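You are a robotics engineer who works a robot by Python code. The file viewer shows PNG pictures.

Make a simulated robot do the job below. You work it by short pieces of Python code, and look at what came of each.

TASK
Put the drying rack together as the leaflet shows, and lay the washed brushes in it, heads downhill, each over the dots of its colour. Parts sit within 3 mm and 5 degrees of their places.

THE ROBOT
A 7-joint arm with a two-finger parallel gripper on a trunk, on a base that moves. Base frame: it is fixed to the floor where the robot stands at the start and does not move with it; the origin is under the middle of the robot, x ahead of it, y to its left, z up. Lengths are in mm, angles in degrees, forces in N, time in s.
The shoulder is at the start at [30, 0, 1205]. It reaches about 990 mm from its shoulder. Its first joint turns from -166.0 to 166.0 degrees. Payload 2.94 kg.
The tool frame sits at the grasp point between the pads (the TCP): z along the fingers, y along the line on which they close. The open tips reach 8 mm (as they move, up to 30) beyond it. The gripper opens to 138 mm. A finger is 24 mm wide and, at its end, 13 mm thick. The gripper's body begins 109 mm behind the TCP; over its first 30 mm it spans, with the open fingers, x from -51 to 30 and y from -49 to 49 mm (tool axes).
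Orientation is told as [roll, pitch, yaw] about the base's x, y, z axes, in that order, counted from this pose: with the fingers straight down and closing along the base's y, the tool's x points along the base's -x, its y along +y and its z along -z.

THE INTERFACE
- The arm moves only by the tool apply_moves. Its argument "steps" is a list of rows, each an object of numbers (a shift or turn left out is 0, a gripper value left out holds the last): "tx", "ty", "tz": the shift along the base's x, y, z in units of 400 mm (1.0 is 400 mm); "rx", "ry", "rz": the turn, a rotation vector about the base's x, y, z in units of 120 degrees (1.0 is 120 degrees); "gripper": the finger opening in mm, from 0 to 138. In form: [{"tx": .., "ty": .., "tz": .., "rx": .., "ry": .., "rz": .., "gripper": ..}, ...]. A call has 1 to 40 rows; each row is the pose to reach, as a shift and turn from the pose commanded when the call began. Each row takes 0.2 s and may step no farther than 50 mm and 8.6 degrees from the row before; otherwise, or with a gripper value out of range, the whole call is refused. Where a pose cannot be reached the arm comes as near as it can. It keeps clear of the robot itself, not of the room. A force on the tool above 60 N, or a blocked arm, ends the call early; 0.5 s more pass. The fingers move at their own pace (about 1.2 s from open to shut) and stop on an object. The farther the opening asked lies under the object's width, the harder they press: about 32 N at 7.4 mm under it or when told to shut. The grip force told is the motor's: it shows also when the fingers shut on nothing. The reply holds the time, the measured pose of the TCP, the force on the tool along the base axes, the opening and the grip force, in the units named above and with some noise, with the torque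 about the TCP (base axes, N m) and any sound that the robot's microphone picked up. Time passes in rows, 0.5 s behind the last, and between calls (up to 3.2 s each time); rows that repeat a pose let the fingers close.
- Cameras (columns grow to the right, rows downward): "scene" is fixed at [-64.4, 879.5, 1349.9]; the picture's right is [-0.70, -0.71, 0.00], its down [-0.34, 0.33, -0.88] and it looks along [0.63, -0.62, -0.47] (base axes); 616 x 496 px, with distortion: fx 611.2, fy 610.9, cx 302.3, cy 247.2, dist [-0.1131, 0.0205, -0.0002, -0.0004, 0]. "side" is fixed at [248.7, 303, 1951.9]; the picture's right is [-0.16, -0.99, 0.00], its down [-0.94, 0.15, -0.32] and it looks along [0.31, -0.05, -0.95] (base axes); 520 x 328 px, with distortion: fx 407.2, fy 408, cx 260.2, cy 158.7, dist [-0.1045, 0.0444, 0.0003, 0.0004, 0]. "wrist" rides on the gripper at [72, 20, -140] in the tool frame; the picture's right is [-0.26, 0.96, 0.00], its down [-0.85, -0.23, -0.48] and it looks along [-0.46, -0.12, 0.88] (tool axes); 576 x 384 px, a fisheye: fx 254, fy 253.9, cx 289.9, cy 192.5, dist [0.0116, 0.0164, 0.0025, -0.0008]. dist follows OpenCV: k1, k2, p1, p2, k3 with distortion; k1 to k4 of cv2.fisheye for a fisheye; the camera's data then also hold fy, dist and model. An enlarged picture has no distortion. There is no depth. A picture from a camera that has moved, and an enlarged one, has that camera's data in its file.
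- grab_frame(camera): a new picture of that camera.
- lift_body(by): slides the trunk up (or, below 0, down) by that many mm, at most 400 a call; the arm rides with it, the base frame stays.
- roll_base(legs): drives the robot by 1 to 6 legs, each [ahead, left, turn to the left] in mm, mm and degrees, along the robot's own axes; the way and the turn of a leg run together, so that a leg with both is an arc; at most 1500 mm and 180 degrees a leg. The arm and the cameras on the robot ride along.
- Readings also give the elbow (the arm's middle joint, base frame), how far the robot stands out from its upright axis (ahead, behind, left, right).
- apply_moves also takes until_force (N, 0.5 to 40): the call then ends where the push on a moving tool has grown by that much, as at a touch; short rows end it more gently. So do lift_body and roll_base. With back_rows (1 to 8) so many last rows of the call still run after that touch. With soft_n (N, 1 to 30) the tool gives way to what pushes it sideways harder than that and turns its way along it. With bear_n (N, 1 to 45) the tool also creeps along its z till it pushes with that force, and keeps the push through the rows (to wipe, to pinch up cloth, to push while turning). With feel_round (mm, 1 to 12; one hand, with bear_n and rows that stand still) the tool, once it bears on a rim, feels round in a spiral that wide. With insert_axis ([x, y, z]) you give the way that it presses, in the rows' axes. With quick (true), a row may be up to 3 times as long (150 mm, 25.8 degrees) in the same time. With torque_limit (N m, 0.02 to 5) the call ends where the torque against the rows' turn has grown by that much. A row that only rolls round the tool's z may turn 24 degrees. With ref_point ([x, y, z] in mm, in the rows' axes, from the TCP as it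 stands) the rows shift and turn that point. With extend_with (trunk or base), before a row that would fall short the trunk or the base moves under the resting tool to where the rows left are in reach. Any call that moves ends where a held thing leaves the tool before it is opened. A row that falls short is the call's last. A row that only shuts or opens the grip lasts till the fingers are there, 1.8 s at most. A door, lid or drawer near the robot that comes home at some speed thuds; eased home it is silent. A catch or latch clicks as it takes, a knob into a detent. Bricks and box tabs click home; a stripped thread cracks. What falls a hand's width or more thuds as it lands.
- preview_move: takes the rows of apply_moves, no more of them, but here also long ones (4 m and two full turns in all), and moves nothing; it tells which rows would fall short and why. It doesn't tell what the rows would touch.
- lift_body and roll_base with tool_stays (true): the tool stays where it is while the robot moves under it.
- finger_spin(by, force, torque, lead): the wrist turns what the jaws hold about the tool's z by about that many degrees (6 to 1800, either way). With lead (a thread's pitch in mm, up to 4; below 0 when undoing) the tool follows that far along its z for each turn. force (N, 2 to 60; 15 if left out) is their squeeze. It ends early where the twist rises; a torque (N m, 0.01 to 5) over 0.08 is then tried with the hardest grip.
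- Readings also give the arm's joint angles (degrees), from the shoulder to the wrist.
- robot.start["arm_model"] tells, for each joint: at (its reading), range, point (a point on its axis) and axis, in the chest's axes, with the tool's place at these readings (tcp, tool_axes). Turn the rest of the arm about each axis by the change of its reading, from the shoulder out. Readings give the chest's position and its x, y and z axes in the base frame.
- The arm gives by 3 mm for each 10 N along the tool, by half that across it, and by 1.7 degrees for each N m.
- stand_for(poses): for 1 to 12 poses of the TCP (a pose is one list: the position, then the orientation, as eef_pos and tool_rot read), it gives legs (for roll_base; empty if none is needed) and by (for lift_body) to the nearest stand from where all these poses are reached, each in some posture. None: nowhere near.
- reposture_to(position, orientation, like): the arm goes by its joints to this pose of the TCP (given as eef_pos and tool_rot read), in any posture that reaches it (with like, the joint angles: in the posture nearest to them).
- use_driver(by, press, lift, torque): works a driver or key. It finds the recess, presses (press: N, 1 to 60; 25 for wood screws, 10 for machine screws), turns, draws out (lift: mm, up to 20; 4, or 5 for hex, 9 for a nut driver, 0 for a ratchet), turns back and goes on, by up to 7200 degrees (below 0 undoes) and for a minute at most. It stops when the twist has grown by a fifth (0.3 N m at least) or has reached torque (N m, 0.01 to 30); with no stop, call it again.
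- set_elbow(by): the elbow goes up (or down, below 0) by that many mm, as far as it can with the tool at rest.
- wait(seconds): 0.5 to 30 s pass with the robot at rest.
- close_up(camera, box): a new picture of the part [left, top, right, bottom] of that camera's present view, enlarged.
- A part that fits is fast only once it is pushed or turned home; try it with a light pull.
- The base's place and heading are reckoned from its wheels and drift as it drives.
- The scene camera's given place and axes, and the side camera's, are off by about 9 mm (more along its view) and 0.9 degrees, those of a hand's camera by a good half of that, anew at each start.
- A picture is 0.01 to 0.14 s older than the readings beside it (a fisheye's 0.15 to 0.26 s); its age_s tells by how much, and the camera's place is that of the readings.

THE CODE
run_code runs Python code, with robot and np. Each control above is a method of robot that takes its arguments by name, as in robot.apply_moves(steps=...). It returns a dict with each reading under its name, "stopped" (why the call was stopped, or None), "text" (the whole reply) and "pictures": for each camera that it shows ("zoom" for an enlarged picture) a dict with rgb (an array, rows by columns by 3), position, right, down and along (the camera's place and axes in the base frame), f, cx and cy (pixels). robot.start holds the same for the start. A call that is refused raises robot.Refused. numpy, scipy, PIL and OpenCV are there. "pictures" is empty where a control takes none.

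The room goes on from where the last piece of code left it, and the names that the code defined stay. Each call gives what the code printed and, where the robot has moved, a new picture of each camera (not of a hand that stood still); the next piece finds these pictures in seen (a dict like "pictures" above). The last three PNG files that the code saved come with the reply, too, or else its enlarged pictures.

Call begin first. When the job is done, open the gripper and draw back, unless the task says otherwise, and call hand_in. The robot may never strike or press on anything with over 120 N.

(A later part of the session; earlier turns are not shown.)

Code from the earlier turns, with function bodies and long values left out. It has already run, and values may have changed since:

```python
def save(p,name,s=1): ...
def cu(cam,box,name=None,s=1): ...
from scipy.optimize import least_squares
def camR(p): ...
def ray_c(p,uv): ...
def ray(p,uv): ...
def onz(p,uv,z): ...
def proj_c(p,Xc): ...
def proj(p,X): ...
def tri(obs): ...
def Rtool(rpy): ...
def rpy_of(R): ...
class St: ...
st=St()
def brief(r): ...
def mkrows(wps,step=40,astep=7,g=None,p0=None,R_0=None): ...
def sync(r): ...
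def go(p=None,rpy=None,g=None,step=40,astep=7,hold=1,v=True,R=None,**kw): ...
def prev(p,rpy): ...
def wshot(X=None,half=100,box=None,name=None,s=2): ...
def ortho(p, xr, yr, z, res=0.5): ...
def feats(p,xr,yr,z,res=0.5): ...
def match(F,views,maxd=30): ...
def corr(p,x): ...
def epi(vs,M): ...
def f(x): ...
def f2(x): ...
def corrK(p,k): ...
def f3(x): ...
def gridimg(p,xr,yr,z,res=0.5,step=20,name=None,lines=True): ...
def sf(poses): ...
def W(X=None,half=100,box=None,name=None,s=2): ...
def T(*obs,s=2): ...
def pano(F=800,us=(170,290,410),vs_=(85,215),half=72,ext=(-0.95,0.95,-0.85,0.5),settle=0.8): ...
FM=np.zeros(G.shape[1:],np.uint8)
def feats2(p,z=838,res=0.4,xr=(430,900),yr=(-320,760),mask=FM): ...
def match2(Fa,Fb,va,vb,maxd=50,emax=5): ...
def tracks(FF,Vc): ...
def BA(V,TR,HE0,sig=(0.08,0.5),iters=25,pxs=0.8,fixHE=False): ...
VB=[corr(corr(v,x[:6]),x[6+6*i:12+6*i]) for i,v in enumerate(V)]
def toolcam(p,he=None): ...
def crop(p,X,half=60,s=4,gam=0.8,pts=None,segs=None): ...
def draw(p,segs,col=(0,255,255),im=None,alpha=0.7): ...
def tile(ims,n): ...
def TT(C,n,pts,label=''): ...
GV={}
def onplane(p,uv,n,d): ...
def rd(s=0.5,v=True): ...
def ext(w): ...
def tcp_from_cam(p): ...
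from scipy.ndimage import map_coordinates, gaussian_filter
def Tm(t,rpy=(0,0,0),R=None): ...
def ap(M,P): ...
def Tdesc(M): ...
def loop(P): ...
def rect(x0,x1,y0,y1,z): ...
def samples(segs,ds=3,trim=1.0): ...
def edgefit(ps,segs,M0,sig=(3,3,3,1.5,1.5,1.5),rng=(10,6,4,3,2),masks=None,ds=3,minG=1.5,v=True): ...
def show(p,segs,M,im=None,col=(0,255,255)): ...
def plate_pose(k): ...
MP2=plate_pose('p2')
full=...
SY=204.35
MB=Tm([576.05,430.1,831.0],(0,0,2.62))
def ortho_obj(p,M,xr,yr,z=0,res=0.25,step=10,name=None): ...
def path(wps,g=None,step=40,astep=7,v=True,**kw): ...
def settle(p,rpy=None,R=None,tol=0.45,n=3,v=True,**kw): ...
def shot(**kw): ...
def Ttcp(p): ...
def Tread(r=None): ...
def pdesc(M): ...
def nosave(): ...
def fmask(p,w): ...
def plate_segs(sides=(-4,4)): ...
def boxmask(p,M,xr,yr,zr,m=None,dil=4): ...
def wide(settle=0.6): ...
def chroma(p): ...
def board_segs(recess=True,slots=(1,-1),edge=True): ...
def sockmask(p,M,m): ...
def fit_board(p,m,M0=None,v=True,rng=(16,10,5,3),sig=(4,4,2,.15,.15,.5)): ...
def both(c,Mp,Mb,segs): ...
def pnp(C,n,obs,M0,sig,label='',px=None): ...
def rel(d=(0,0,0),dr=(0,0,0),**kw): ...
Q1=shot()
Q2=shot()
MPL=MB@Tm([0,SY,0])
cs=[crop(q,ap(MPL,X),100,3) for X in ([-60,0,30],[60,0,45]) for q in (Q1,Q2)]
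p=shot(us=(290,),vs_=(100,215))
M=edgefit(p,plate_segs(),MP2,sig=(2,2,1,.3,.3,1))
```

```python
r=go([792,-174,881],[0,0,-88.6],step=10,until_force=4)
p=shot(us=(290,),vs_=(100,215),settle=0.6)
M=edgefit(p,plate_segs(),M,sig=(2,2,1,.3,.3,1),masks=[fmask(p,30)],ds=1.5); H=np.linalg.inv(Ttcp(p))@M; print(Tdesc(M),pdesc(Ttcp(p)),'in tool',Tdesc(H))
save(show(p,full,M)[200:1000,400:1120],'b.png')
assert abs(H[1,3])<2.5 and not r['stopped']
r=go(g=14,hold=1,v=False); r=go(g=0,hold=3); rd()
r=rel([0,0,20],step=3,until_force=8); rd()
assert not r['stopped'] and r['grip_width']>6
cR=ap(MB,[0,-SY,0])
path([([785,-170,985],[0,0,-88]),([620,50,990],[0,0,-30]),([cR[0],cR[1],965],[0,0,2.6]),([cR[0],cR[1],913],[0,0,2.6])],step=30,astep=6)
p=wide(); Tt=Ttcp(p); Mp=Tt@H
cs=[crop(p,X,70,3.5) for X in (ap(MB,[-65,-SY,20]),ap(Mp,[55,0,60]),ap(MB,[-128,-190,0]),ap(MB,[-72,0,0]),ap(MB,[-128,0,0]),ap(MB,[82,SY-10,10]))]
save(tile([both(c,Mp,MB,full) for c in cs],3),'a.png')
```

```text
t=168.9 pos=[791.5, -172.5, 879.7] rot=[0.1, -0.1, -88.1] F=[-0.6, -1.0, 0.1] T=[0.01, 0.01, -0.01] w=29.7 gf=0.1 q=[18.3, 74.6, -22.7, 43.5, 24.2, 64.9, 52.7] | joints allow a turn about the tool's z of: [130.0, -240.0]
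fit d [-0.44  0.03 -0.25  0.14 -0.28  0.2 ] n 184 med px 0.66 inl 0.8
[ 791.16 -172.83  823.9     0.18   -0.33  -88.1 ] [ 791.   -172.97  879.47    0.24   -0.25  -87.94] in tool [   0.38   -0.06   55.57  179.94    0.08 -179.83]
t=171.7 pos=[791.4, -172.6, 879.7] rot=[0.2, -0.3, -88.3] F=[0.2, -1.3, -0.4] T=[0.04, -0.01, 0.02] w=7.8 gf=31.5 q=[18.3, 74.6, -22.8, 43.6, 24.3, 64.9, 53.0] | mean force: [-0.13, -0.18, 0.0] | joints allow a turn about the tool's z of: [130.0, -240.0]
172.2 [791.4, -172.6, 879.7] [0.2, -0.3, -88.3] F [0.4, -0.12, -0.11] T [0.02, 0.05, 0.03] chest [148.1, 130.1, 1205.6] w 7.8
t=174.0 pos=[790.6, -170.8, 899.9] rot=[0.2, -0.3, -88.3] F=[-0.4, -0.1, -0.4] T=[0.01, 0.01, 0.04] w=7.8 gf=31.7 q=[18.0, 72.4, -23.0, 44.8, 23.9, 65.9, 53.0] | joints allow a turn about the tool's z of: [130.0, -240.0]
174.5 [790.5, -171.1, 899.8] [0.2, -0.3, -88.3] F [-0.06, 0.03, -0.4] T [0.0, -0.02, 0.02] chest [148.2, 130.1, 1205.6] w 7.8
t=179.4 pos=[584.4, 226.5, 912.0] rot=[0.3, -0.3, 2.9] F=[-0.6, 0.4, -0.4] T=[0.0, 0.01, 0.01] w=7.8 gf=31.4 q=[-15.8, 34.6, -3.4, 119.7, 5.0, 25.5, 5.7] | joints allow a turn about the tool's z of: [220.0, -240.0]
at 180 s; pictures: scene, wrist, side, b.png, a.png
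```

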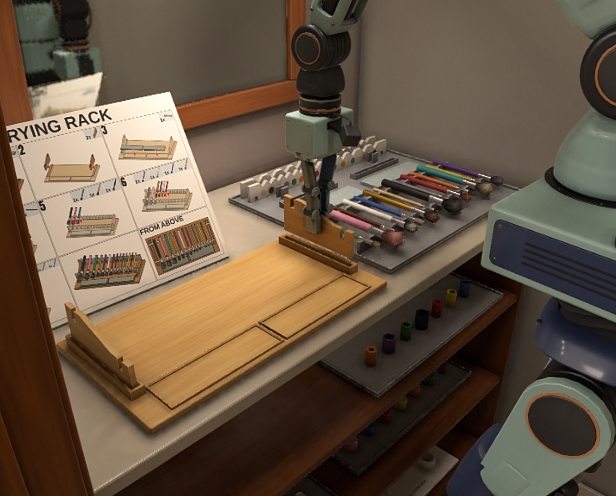

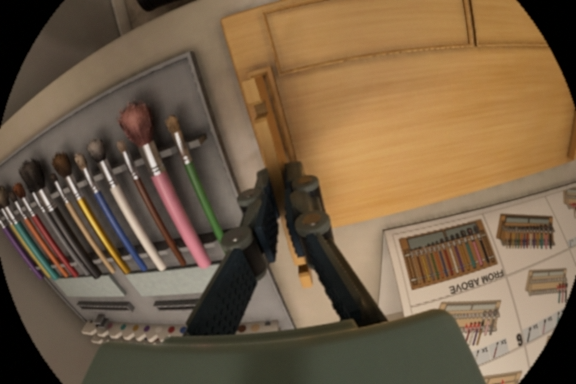

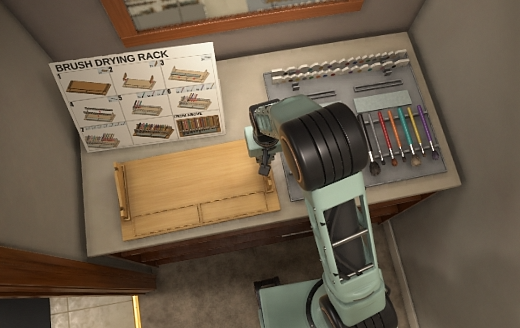

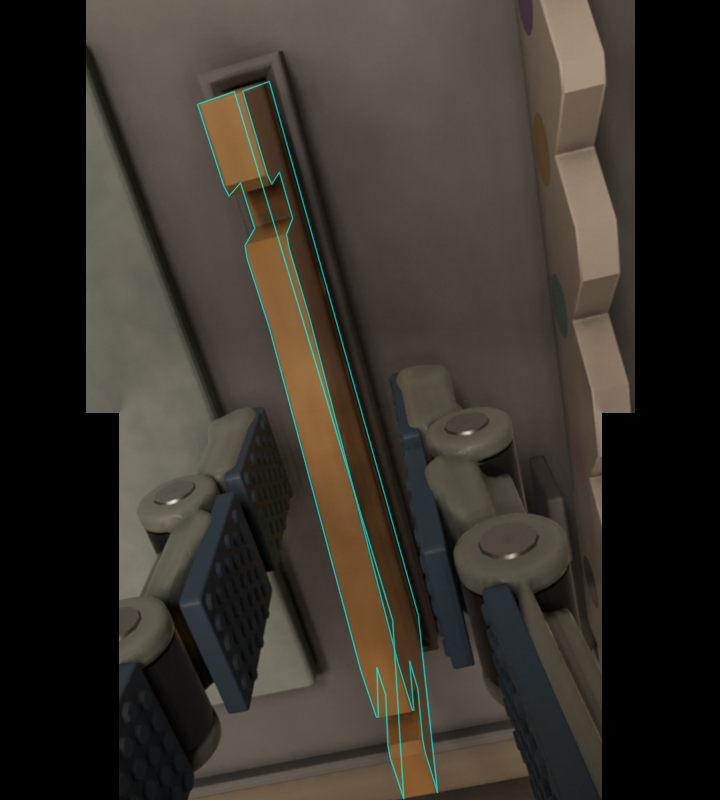

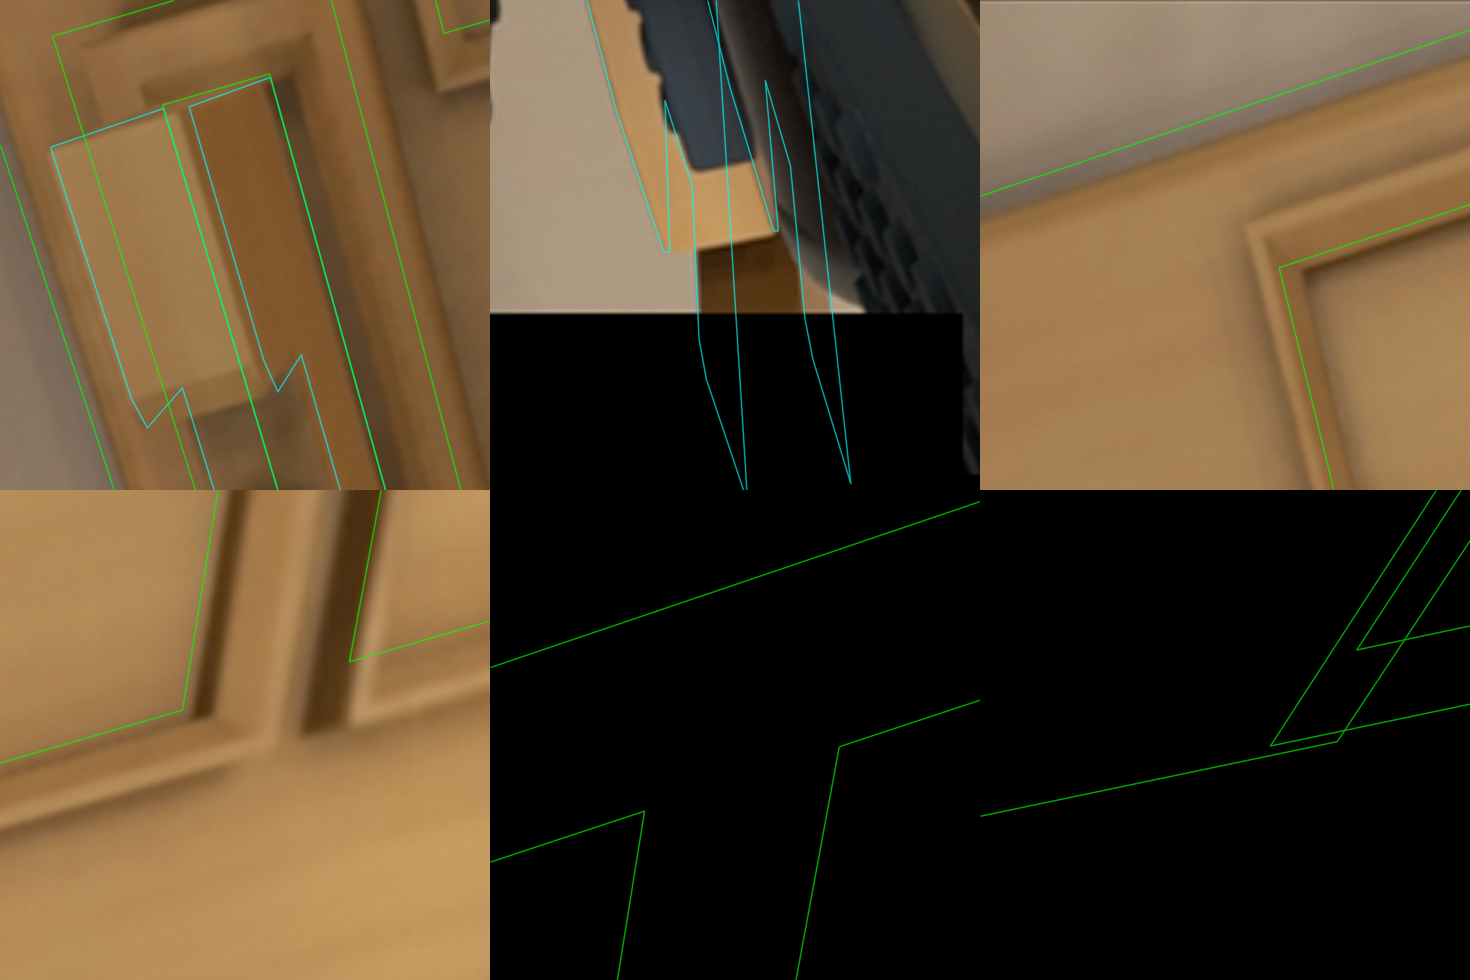

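```python
Mb=pnp(cs,3,[((-75.5,-SY+4.3,10.5),(292,75)),((-128.8,-189.7,2.8),(1246,229)),((-125.7,-186.7,1),(1303,272)),((-71.5,-189.7,2.8),(441,91)),((-71.5,-2.5,2.8),(273,746)),((-71.5,2.5,2.8),(350,724))],MB,(3,3,1.5,.15,.15,.3),'board')
E=Tdesc(np.linalg.inv(Mb)@Mp); print('plate in board',E)
d=MB[:3,:3]@np.array([-E[0],-SY-E[1],0]); print(d)
def press(zmin,fz=7,dz=1.2,n=12,uf=8):
    for i in range(n):
        r=rel([0,0,-dz],step=dz,until_force=uf,v=False)
        if r['stopped']: print(r['stopped'][:40])
        r=rd()
        if r['mean force'][2]>fz or st.p[2]<zmin or np.abs(r['mean force'][:2]).max()>8: break
    return r
rel(d+[0,0,-6],[0,0,-E[5]],step=3,until_force=4); rd()
press(888,4,3,7);
```

```text
board d [ 0.54  1.8   0.74  0.13 -0.04  0.07] res [1.2  1.6  0.46 0.58 0.22 0.39]
plate in board [  -1.24 -204.18   26.      0.07   -0.35    0.  ]
[ 1.24 -0.11  0.  ]
t=181.0 pos=[585.7, 227.1, 907.3] rot=[0.3, -0.3, 2.9] F=[0.8, 0.4, 0.0] T=[0.02, 0.01, -0.02] w=7.8 gf=31.8 q=[-15.9, 35.4, -3.4, 119.3, 5.1, 25.1, 5.7] | joints allow a turn about the tool's z of: [220.0, -240.0]
181.5 [585.5, 227.0, 907.4] [0.3, -0.3, 2.9] F [-0.46, 0.26, -0.64] T [-0.02, -0.04, 0.01] chest [149.1, 130.8, 1208.3] w 7.8
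182.6 [586.3, 227.7, 903.9] [0.3, -0.3, 2.9] F [0.05, -0.12, -0.39] T [0.05, -0.01, 0.01] chest [149.1, 130.8, 1208.3] w 7.8
183.8 [586.5, 227.0, 901.5] [0.3, -0.3, 2.9] F [0.34, -0.06, -0.6] T [-0.01, 0.01, -0.02] chest [149.1, 130.8, 1208.3] w 7.8
184.9 [585.7, 227.2, 899.1] [0.3, -0.3, 2.9] F [-0.09, -0.31, -0.75] T [0.01, 0.04, -0.01] chest [149.1, 130.8, 1208.3] w 7.8
186.1 [585.2, 227.3, 895.6] [0.2, -0.3, 2.8] F [0.42, -0.54, -0.58] T [-0.05, 0.01, -0.08] chest [149.2, 130.7, 1208.3] w 7.8
187.1 [586.6, 228.0, 891.6] [0.2, -0.5, 2.6] F [0.75, -1.44, -0.16] T [-0.08, -0.03, -0.1] chest [149.2, 130.6, 1208.3] w 7.8
188.2 [585.0, 227.9, 889.2] [0.0, -0.4, 2.7] F [0.38, -3.75, 0.67] T [-0.16, -0.07, -0.1] chest [149.1, 130.5, 1208.3] w 7.8
189.3 [586.0, 227.3, 885.8] [0.1, -0.2, 2.8] F [-0.14, -0.95, 0.65] T [-0.06, 0.1, -0.09] chest [149.1, 130.7, 1208.3] w 7.8
at 189 s; pictures: scene, wrist, side
```

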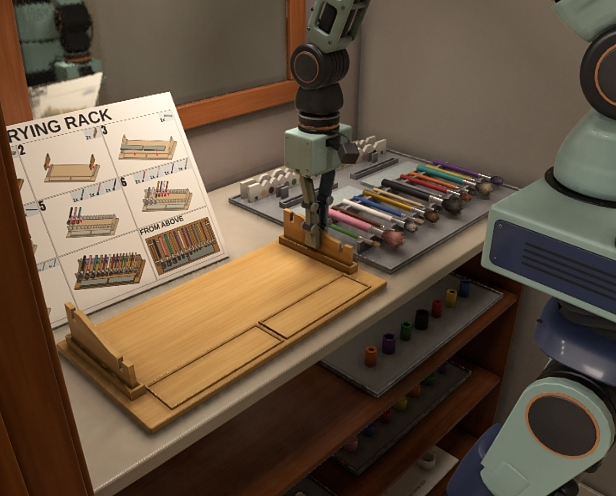

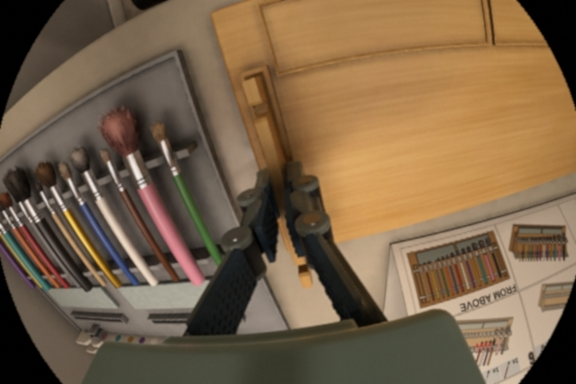

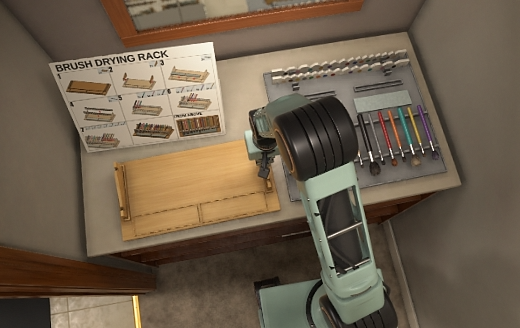

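```python
press(878,7);
rel([0,0,2.5],v=False); rd()
go(g=26,hold=2); rel([0,0,80],step=15)
go([560,400,1000],[0,0,-46],g=14); rd()
sv=cu('scene',[200,130,290,240],'a.png',1.5)
c=crop(toolcam(GV[0]),[0,0,10],220,1.1)
for nm,u,x in [('knuckle cap L',(1106-968,727-484),14.5),('knuckle cap R',(1263-968,694-484),14.5),('knuckle outer L',(1072-968,748-484),13),('knuckle outer R',(1311-968,700-484),13),('tip outer L',(1139-968,660-484),11),('tip outer R',(1257-968,634-484),11),('k2 cap R',(1278-968,835-484),14.5),('k2 outer R',(1346-968,850-484),13)]:
    print(nm,onplane(c,u,[1,0,0],x))
```

```text
190.4 [586.0, 227.2, 885.8] [0.1, -0.2, 2.8] F [-0.47, -0.67, 5.18] T [-0.06, -0.01, -0.1] chest [148.7, 130.7, 1208.3] w 7.8
191.6 [586.0, 227.2, 885.8] [0.1, -0.3, 2.8] F [-0.53, -0.81, 7.66] T [-0.04, -0.07, -0.1] chest [148.6, 130.6, 1208.3] w 7.8
192.7 [586.5, 227.2, 885.8] [0.1, -0.3, 2.8] F [0.28, -0.91, 0.07] T [-0.04, 0.01, -0.04] chest [149.1, 130.7, 1208.3] w 7.8
t=193.9 pos=[586.5, 227.2, 885.8] rot=[0.1, -0.3, 2.8] F=[0.4, 0.6, 0.1] T=[0.0, 0.02, 0.0] w=25.9 gf=0.0 q=[-15.5, 38.6, -3.0, 118.9, 5.3, 22.4, 5.6] | mean force: [-0.06, -0.16, -0.02] | joints allow a turn about the tool's z of: [220.0, -240.0]
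t=195.5 pos=[584.3, 228.2, 965.1] rot=[0.1, -0.3, 2.8] F=[-0.2, 0.0, 0.1] T=[0.0, -0.03, 0.01] w=25.9 gf=0.0 q=[-16.9, 27.4, -4.4, 119.6, 4.0, 32.8, 6.9] | joints allow a turn about the tool's z of: [220.0, -240.0]
t=197.4 pos=[559.4, 400.1, 997.0] rot=[0.3, -0.4, -45.5] F=[0.2, -0.2, -0.3] T=[0.0, 0.01, -0.01] w=14.1 gf=0.1 q=[-47.9, 29.9, -15.4, 108.8, 10.9, 42.4, 72.0] | joints allow a turn about the tool's z of: [140.0, -300.0]
197.9 [559.3, 400.3, 996.9] [0.3, -0.4, -45.4] F [-0.12, -0.11, -0.16] T [0.04, -0.02, -0.02] chest [149.1, 130.8, 1208.3] w 14.1
knuckle cap L [ 14.5  -13.54  -9.96]
knuckle cap R [ 14.5   13.34 -11.37]
knuckle outer L [ 13.   -19.77 -11.7 ]
knuckle outer R [ 13.    20.7  -14.37]
tip outer L [ 11.   -12.18  24.13]
tip outer R [11.   12.38 22.75]
k2 cap R [ 14.5   13.94 -50.61]
k2 outer R [ 13.    21.67 -54.37]
at 198 s; pictures: scene, wrist, side, a.png
```

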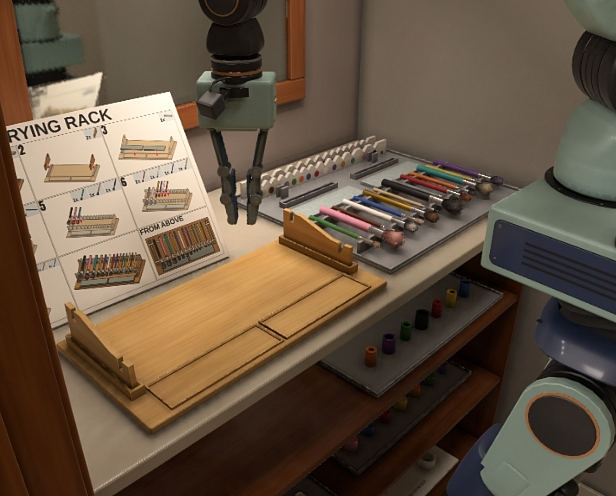

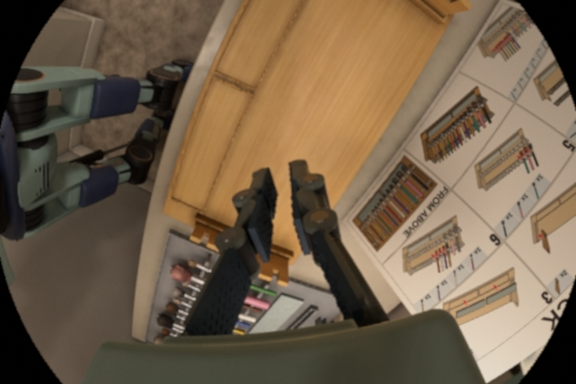

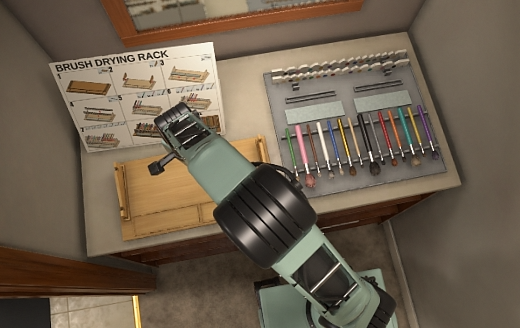

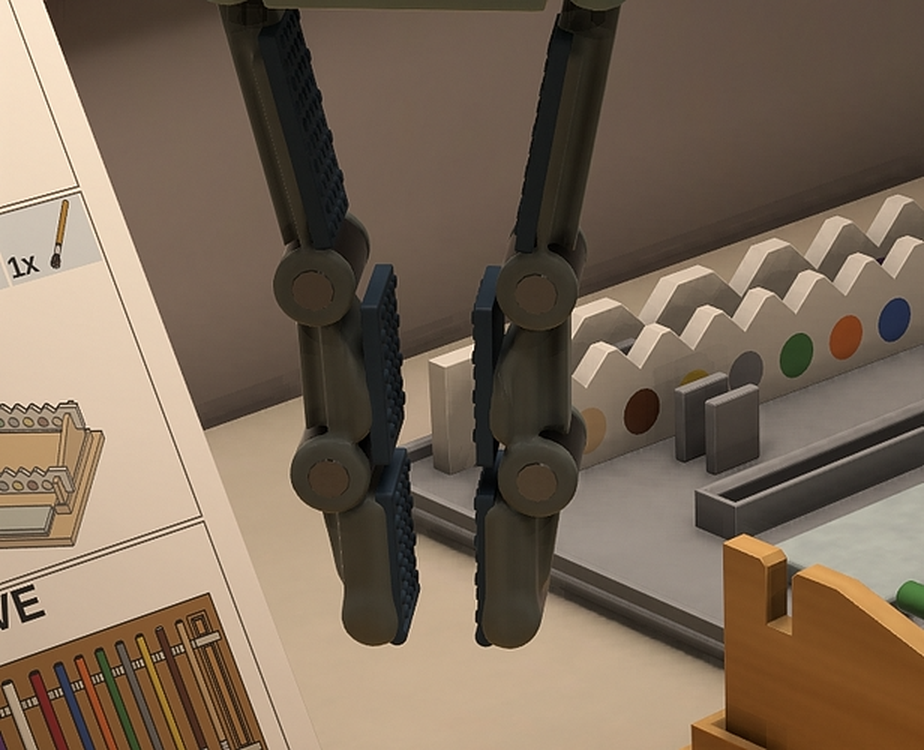

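```python
gridimg(VB[6],(500,780),(-290,170),848,0.33,name='a.png',step=20);
```

```text
at 198 s; pictures: a.png
```

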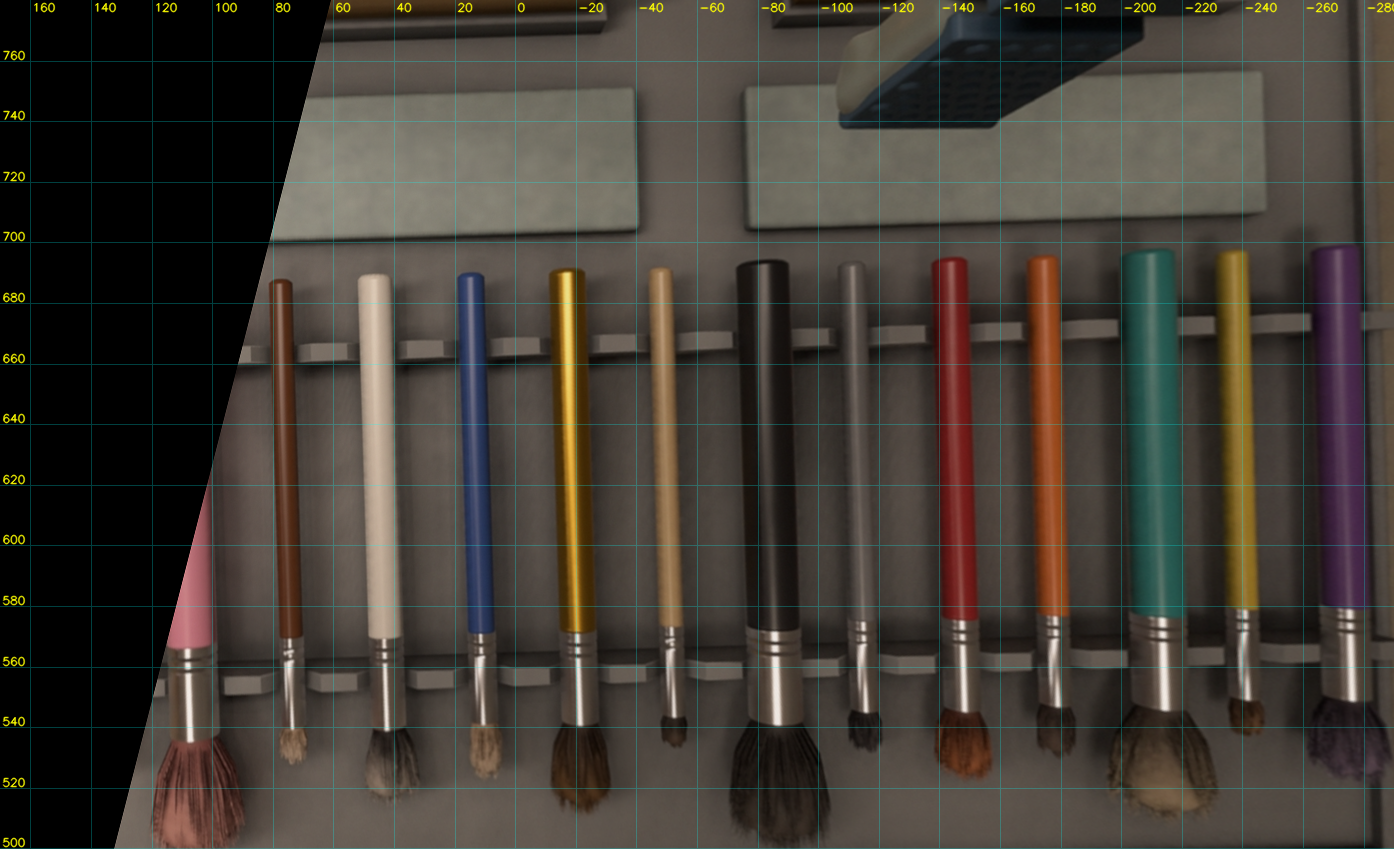

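```python
NAMES=['green','pink','brown','white','blue','gold','tan','black','grey','red','orange','teal','yellow','purple']
D0=dict(green=8.5,pink=16.5,brown=7.5,white=11,blue=9,gold=12,tan=7,black=17.5,grey=8,red=10.5,orange=9,teal=15.5,yellow=8,purple=11.5)
def cyl_edges(p,a,b,r,ts):
    o=np.array(p['position']); d=(b-a)/np.linalg.norm(b-a); P=a+np.outer(ts,b-a)
    w=(o-a)-d*((o-a)@d); L=np.linalg.norm(w); w/=L; n=np.cross(d,w); c=r/L; s=np.sqrt(1-c*c)
    return np.vstack([P+r*(c*w+s*n),P+r*(c*w-s*n)]),d
def cylfit(ps,a,b,r,masks,sig=(3,3,3,3,1),rng=(9,6,4,3,2),ts=np.linspace(0.05,0.95,25),v=True):
    a=np.array(a,float);b=np.array(b,float); d=(b-a)/np.linalg.norm(b-a); e1=np.cross([0,0,1],d); e1/=np.linalg.norm(e1); e2=np.cross(d,e1)
    ims=[gaussian_filter(np.sqrt(p['rgb'].astype(np.float32))*16,(0.7,0.7,0)) if 'sm' not in p else p['sm'] for p in ps]
    for p,im in zip(ps,ims): p['sm']=im
    def mod(x): return a+e1*x[0]+e2*x[1],b+e1*x[2]+e2*x[3],r+x[4]
    x=np.zeros(5); sig=np.array(sig,float)
    for R_ in rng:
        obs=[]
        for p,im,m in zip(ps,ims,masks):
            P,d=cyl_edges(p,*mod(x),ts)
            if ((P-p['position'])@camR(p)[2]).min()<20: continue
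            u=proj(p,P); t=proj(p,P+0.5*d)-u; t/=np.linalg.norm(t,axis=1)[:,None]; n=np.c_[-t[:,1],t[:,0]]
            h,w=im.shape[:2]; ok=(u[:,0]>R_+3)&(u[:,0]<w-R_-4)&(u[:,1]>R_+3)&(u[:,1]<h-R_-4)
            ui=np.clip(u.astype(int),0,[w-1,h-1]); ok&=(m[ui[:,1],ui[:,0]]==0)&p['valid'][ui[:,1],ui[:,0]]
            if not ok.any(): continue
            ss=np.arange(-R_-1,R_+1.01,0.5); prof=0
            for k in (-3,0,3):
                Q=u[:,None]+n[:,None]*ss[None,:,None]+t[:,None]*k
                prof=prof+np.stack([map_coordinates(im[...,c],[Q[...,1],Q[...,0]],order=1,mode='nearest') for c in range(3)],-1)/3
            dd=prof[:,2:]-prof[:,:-2]; g=np.linalg.norm(dd-0.6*dd.mean(2,keepdims=True),axis=2); s2=ss[1:-1]
            sc=g*np.exp(-0.5*(s2/(1.2*R_))**2); j=np.clip(np.argmax(sc,1),1,len(s2)-2); i=np.arange(len(j)); ok&=g[i,j]>1.0
            den=g[i,j-1]-2*g[i,j]+g[i,j+1]; off=s2[j]+np.clip(0.25*(g[i,j-1]-g[i,j+1])/np.where(abs(den)<1e-6,-1,den),-.5,.5)
            obs.append((p,ok,n,u+n*off[:,None]))
        def f(x):
            e=np.concatenate([((proj(p,cyl_edges(p,*mod(x),ts)[0])-q)*n).sum(1)[ok] for p,ok,n,q in obs]); c=max(0.8,R_/4); f.e=e
            return np.r_[np.sign(e)*np.sqrt(np.log1p((e/c)**2))*0.5,x/sig]
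        x=least_squares(f,x).x; f(x)
    return (*mod(x),len(f.e),float((abs(f.e)<1.2).mean()))
TY=1.68; ux=np.array([np.cos(np.radians(TY)),np.sin(np.radians(TY)),0]); uy=np.array([-ux[1],ux[0],0])
BR={}
idx=[0,1,2,3,4,5,6,7,8,10,11]
for i,nm in enumerate(NAMES):
    e=np.array([689,46.5,0])+uy*(3-i)*31.5; e[2]=842+D0[nm]*0.7
    a,b,r,n,inl=cylfit([VB[k] for k in idx],e-ux*118,e,D0[nm]/2,[FM]*len(idx))
    BR[nm]=dict(a=a,b=b,r=r); print(nm,a,b,'D',round(2*r,2),n,round(inl,2),'yaw',np.degrees(np.arctan2(*(b-a)[[1,0]])).round(2))
```

```text
green [568.24 138.79 842.92] [686.19 142.43 842.85] D 8.46 368 0.99 yaw 1.77
pink [569.18 106.8  848.19] [687.13 110.41 848.15] D 15.88 455 0.97 yaw 1.76
brown [570.12  74.92 842.46] [688.06  78.53 842.32] D 7.55 494 0.97 yaw 1.75
white [571.04  43.43 847.08] [688.99  46.86 846.18] D 11.0 484 0.81 yaw 1.66
blue [571.99  11.05 843.4 ] [689.93  14.64 843.33] D 8.79 484 0.99 yaw 1.75
gold [572.92 -20.85 845.66] [690.87 -17.33 845.29] D 11.35 507 0.93 yaw 1.71
tan [573.86 -52.69 842.6 ] [691.8  -49.1  842.66] D 7.72 518 0.96 yaw 1.74
black [574.79 -84.57 849.4 ] [692.74 -81.11 848.77] D 15.99 464 0.99 yaw 1.68
grey [ 575.77 -117.81  839.43] [ 693.7  -113.66  846.36] D 4.77 469 0.71 yaw 2.01
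red [ 576.67 -148.52  844.81] [ 694.61 -144.89  844.92] D 10.24 433 0.98 yaw 1.76
orange [ 577.61 -180.44  843.45] [ 695.55 -176.76  843.68] D 8.69 376 0.99 yaw 1.79
teal [ 578.53 -211.84  848.59] [ 696.47 -208.36  848.48] D 13.83 325 0.98 yaw 1.69
yellow [ 579.48 -244.29  842.83] [ 697.43 -240.75  842.92] D 8.03 295 0.99 yaw 1.72
purple [ 580.41 -275.92  846.03] [ 698.36 -272.69  845.49] D 11.2 237 0.97 yaw 1.57
at 198 s; pictures: none, as the robot has not moved
```

```python
BR['grey'].update(a=np.array([575.75,-116.55,842.8]),b=np.array([693.7,-112.95,842.8]),r=4.0)
PAD=rect(-24.6,24.6,-89.6,89.6,7.6)
MD1=Tm([729.7,46.15,824],(0,0,1.68)); MD2=Tm([735.7,-171.5,824],(0,0,1.68))
for M_ in (MD1,MD2):
    print(Tdesc(edgefit([VB[k] for k in (0,2,3,4,5,6,7,8)],PAD,M_,sig=(2,2,1,.2,.2,1),masks=[FM]*8,rng=(5,3,2))))
G1=ap(MD1,[0.8,-16,0]); print(G1)
path([([600,200,1000],[0,0,-60]),([G1[0],G1[1],960],[0,0,-88.3])],g=55)
r=go([G1[0],G1[1],895],[0,0,-88.3],step=15)
p=shot(us=(230,350),vs_=(100,215)); m=fmask(p,55); Tt=Ttcp(p)
M=edgefit(p,PAD,MD1,sig=(2,2,1,.2,.2,1),masks=[m],rng=(8,5,3,2)); print(Tdesc(M),pdesc(Tt),'tcp in pad',pdesc(np.linalg.inv(M)@Tt))
save(show(p,PAD,M)[50:1000,250:1250],'a.png')
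```

```text
fit d [-0.17 -0.2   0.24  0.05  0.23  0.11] n 1075 med px 0.26 inl 0.97
[729.54  45.94 824.24   0.05   0.23   1.79]
fit d [-0.39 -0.08  0.38 -0.08  0.14  0.07] n 1052 med px 0.23 inl 0.99
[ 735.31 -171.59  824.38   -0.08    0.14    1.75]
[730.97  30.18 824.  ]
t=200.7 pos=[726.6, 31.6, 959.6] rot=[-0.1, 0.0, -88.1] F=[-0.4, 0.6, 0.0] T=[-0.03, -0.02, 0.01] w=54.5 gf=0.1 q=[-7.4, 46.8, -26.4, 88.0, 24.6, 51.0, 60.9] | joints allow a turn about the tool's z of: [130.0, -290.0]
t=202.0 pos=[729.8, 31.7, 893.1] rot=[0.0, -0.1, -88.1] F=[0.2, 0.4, 0.2] T=[0.02, 0.0, 0.03] w=54.5 gf=0.0 q=[-5.5, 53.7, -23.5, 87.4, 27.0, 44.4, 59.3] | joints allow a turn about the tool's z of: [130.0, -290.0]
fit d [-0.12 -1.34 -0.44 -0.13 -0.    0.05] n 150 med px 0.17 inl 0.98
[729.62  44.81 823.56  -0.13  -0.     1.73] [730.08  30.72 893.45   0.26  -0.24 -88.15] tcp in pad [  0.03 -14.25  69.85   0.26  -0.11 -89.87]
at 203 s; pictures: scene, wrist, side, a.png
```

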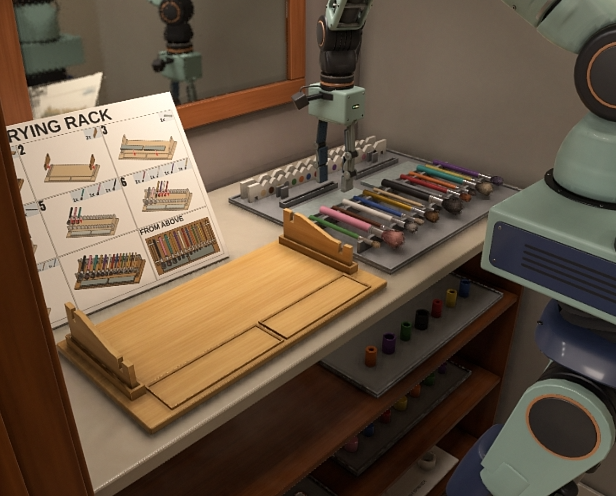

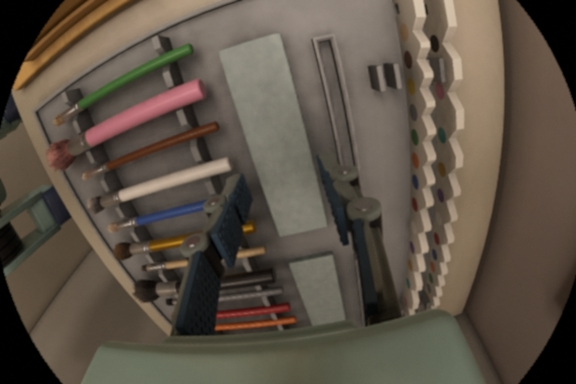

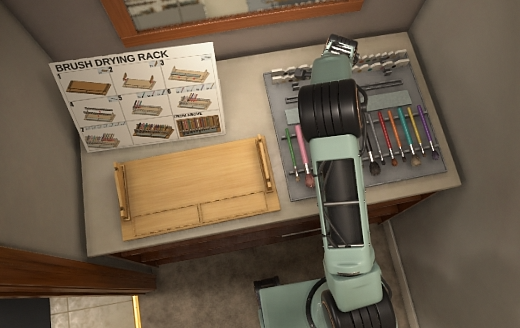

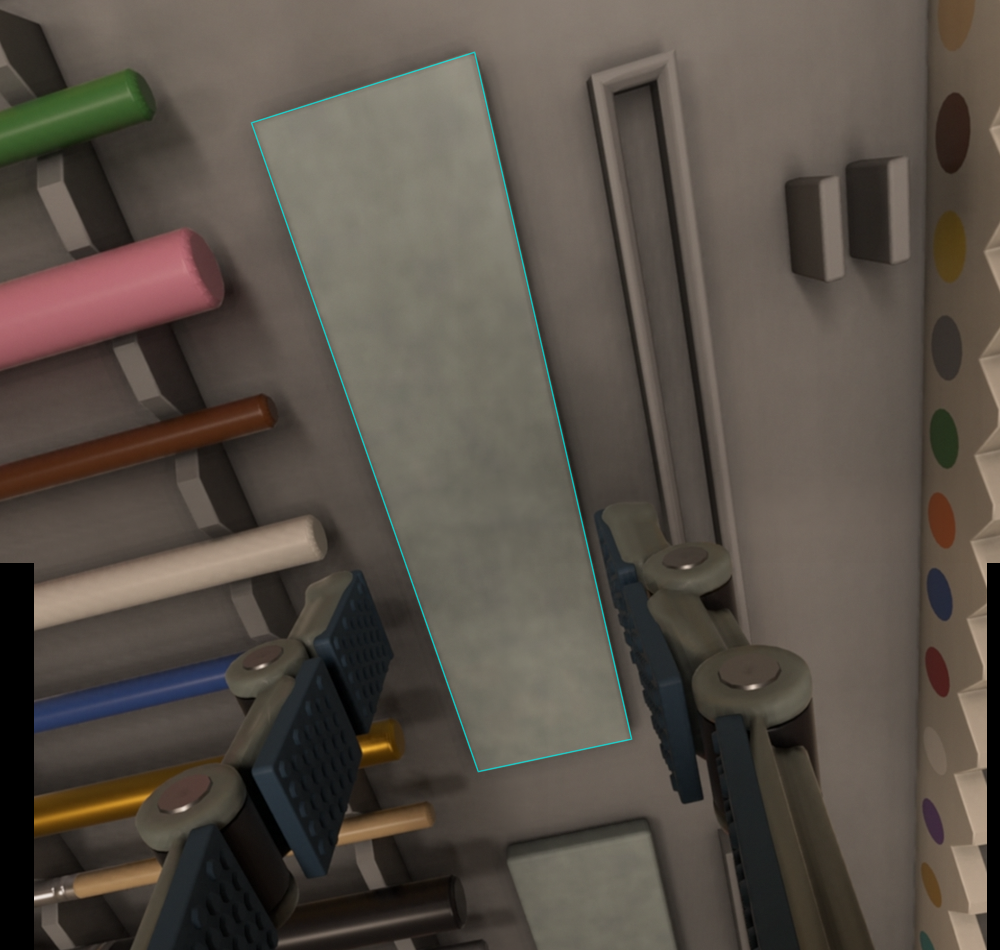

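```python
def padlook(M0,w,name=None,**kw):
    p=shot(us=(230,350),vs_=(80,200),settle=0.5); m=fmask(p,w); Tt=Ttcp(p)
    M=edgefit(p,PAD,M0,sig=kw.get('sig',(2,2,1,.2,.2,1)),masks=[m],rng=(8,5,3,2)); E=pdesc(np.linalg.inv(M)@Tt); print('tcp in pad',E)
    if name: save(show(p,PAD,M)[0:950,250:1250],name)
    return M,E,p
rel(MD1[:3,:3]@np.array([1.0,-1.5,-10]),step=3,until_force=3)
M,E,p=padlook(M,55)
rel(MD1[:3,:3]@np.array([1.0-E[0],-16-E[1],-(E[2]-43)]),step=2,until_force=2.5)
M,E,p=padlook(M,55,'a.png')
cu('scene',[290,150,380,240],'b.png',1.4);
```

```text
t=204.1 pos=[730.4, 30.9, 883.2] rot=[0.2, -0.2, -88.0] F=[-0.5, -0.7, -0.1] T=[0.02, -0.01, -0.02] w=54.5 gf=0.1 q=[-5.1, 54.8, -23.1, 86.9, 27.3, 43.7, 59.0] | joints allow a turn about the tool's z of: [130.0, -290.0]
fit d [-0.01  2.55  1.   -0.01  0.05  0.09] n 150 med px 0.2 inl 0.98
tcp in pad [  1.02 -16.44  59.75   0.26  -0.01 -89.9 ]
t=206.8 pos=[731.9, 31.3, 867.4] rot=[0.2, -0.2, -88.0] F=[-0.8, -0.1, 0.1] T=[0.0, 0.01, 0.02] w=54.5 gf=0.1 q=[-4.6, 56.6, -22.4, 86.4, 27.9, 42.3, 58.7] | joints allow a turn about the tool's z of: [130.0, -290.0]
fit d [-0.87 -0.39  0.24 -0.33 -0.1   0.01] n 146 med px 0.37 inl 0.92
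tcp in pad [  1.55 -17.43  42.48   0.09   0.28 -89.93]
at 207 s; pictures: scene, wrist, side, a.png, b.png
```

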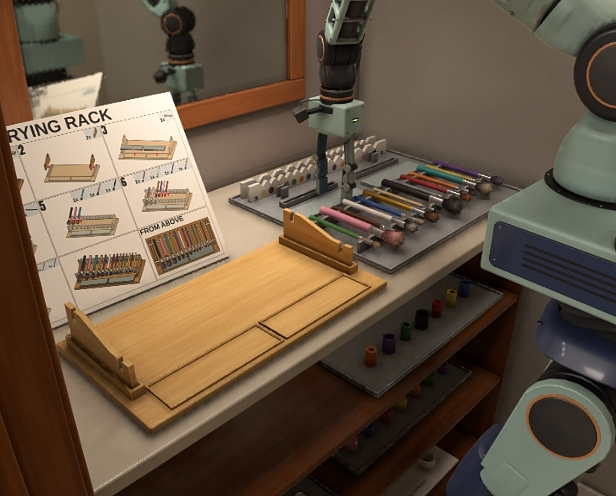

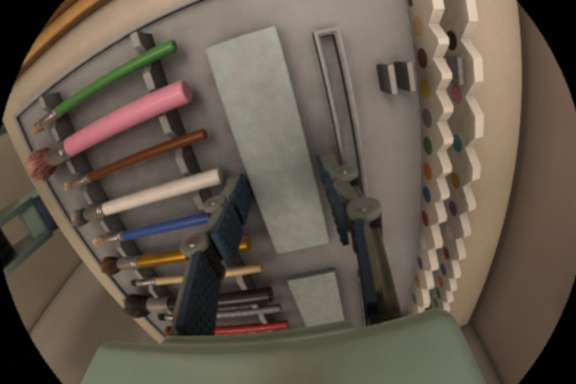

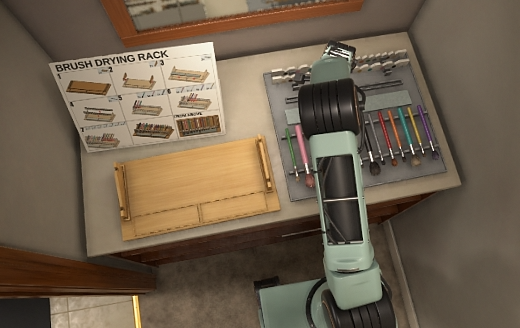

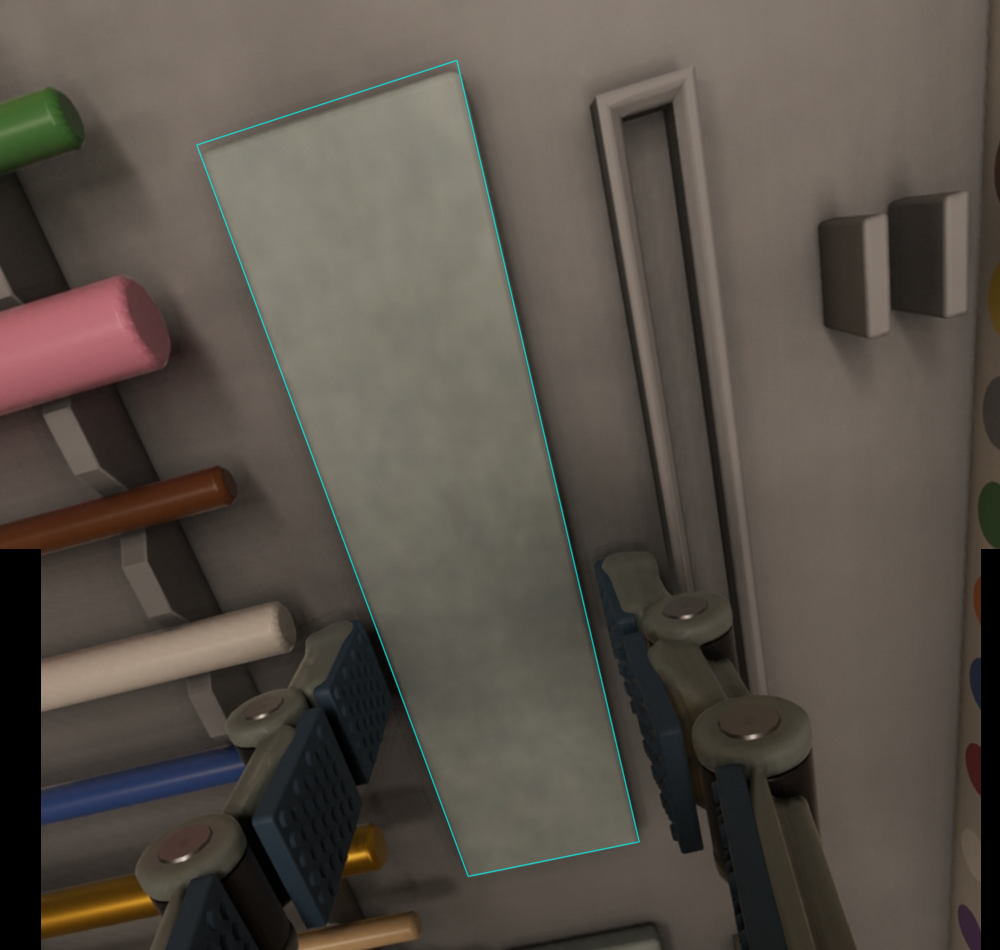

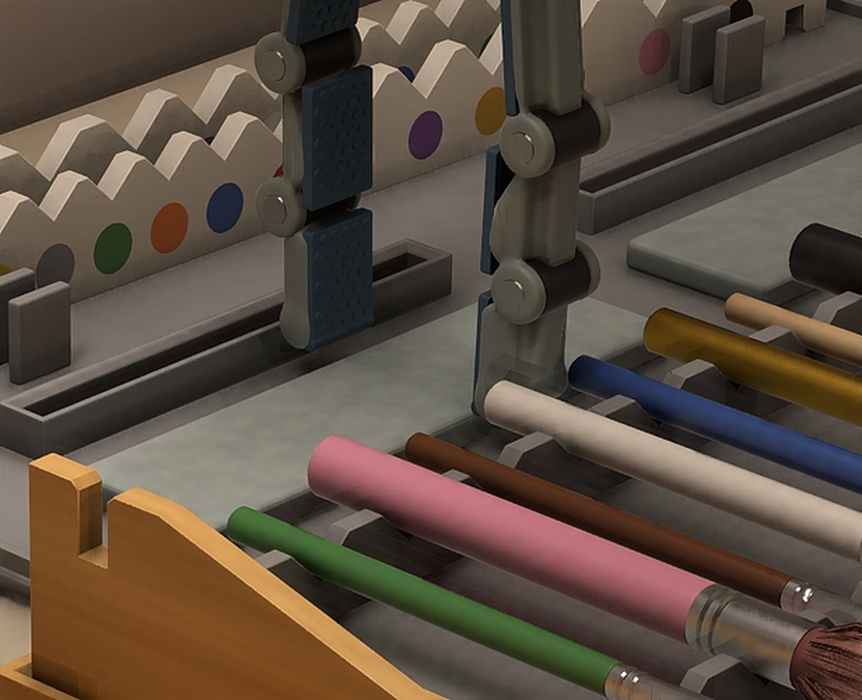

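```python
r=rel([-0.4,0,-9.5],step=1.5,until_force=2.5); r=rd()
M,E,p=padlook(M,55,'a.png')
cu('scene',[290,150,380,240],'b.png',1.4);
```

```text
t=209.2 pos=[732.0, 30.7, 858.4] rot=[0.2, -0.2, -88.0] F=[0.1, 0.6, 0.7] T=[0.0, 0.0, 0.01] w=54.5 gf=0.0 q=[-4.3, 57.8, -22.0, 85.8, 28.2, 41.6, 58.6] | joints allow a turn about the tool's z of: [130.0, -290.0]
209.7 [731.9, 30.8, 858.1] [0.2, -0.2, -88.0] F [0.25, -0.07, -0.03] T [0.01, -0.01, 0.0] chest [148.4, 131.3, 1205.4] w 54.5
fit d [ 1.33 -0.8  -1.15  0.12  0.05 -0.  ] n 140 med px 0.23 inl 0.97
tcp in pad [  2.33 -16.15  33.78   0.3    0.11 -89.92]
at 210 s; pictures: scene, wrist, side, a.png, b.png
```

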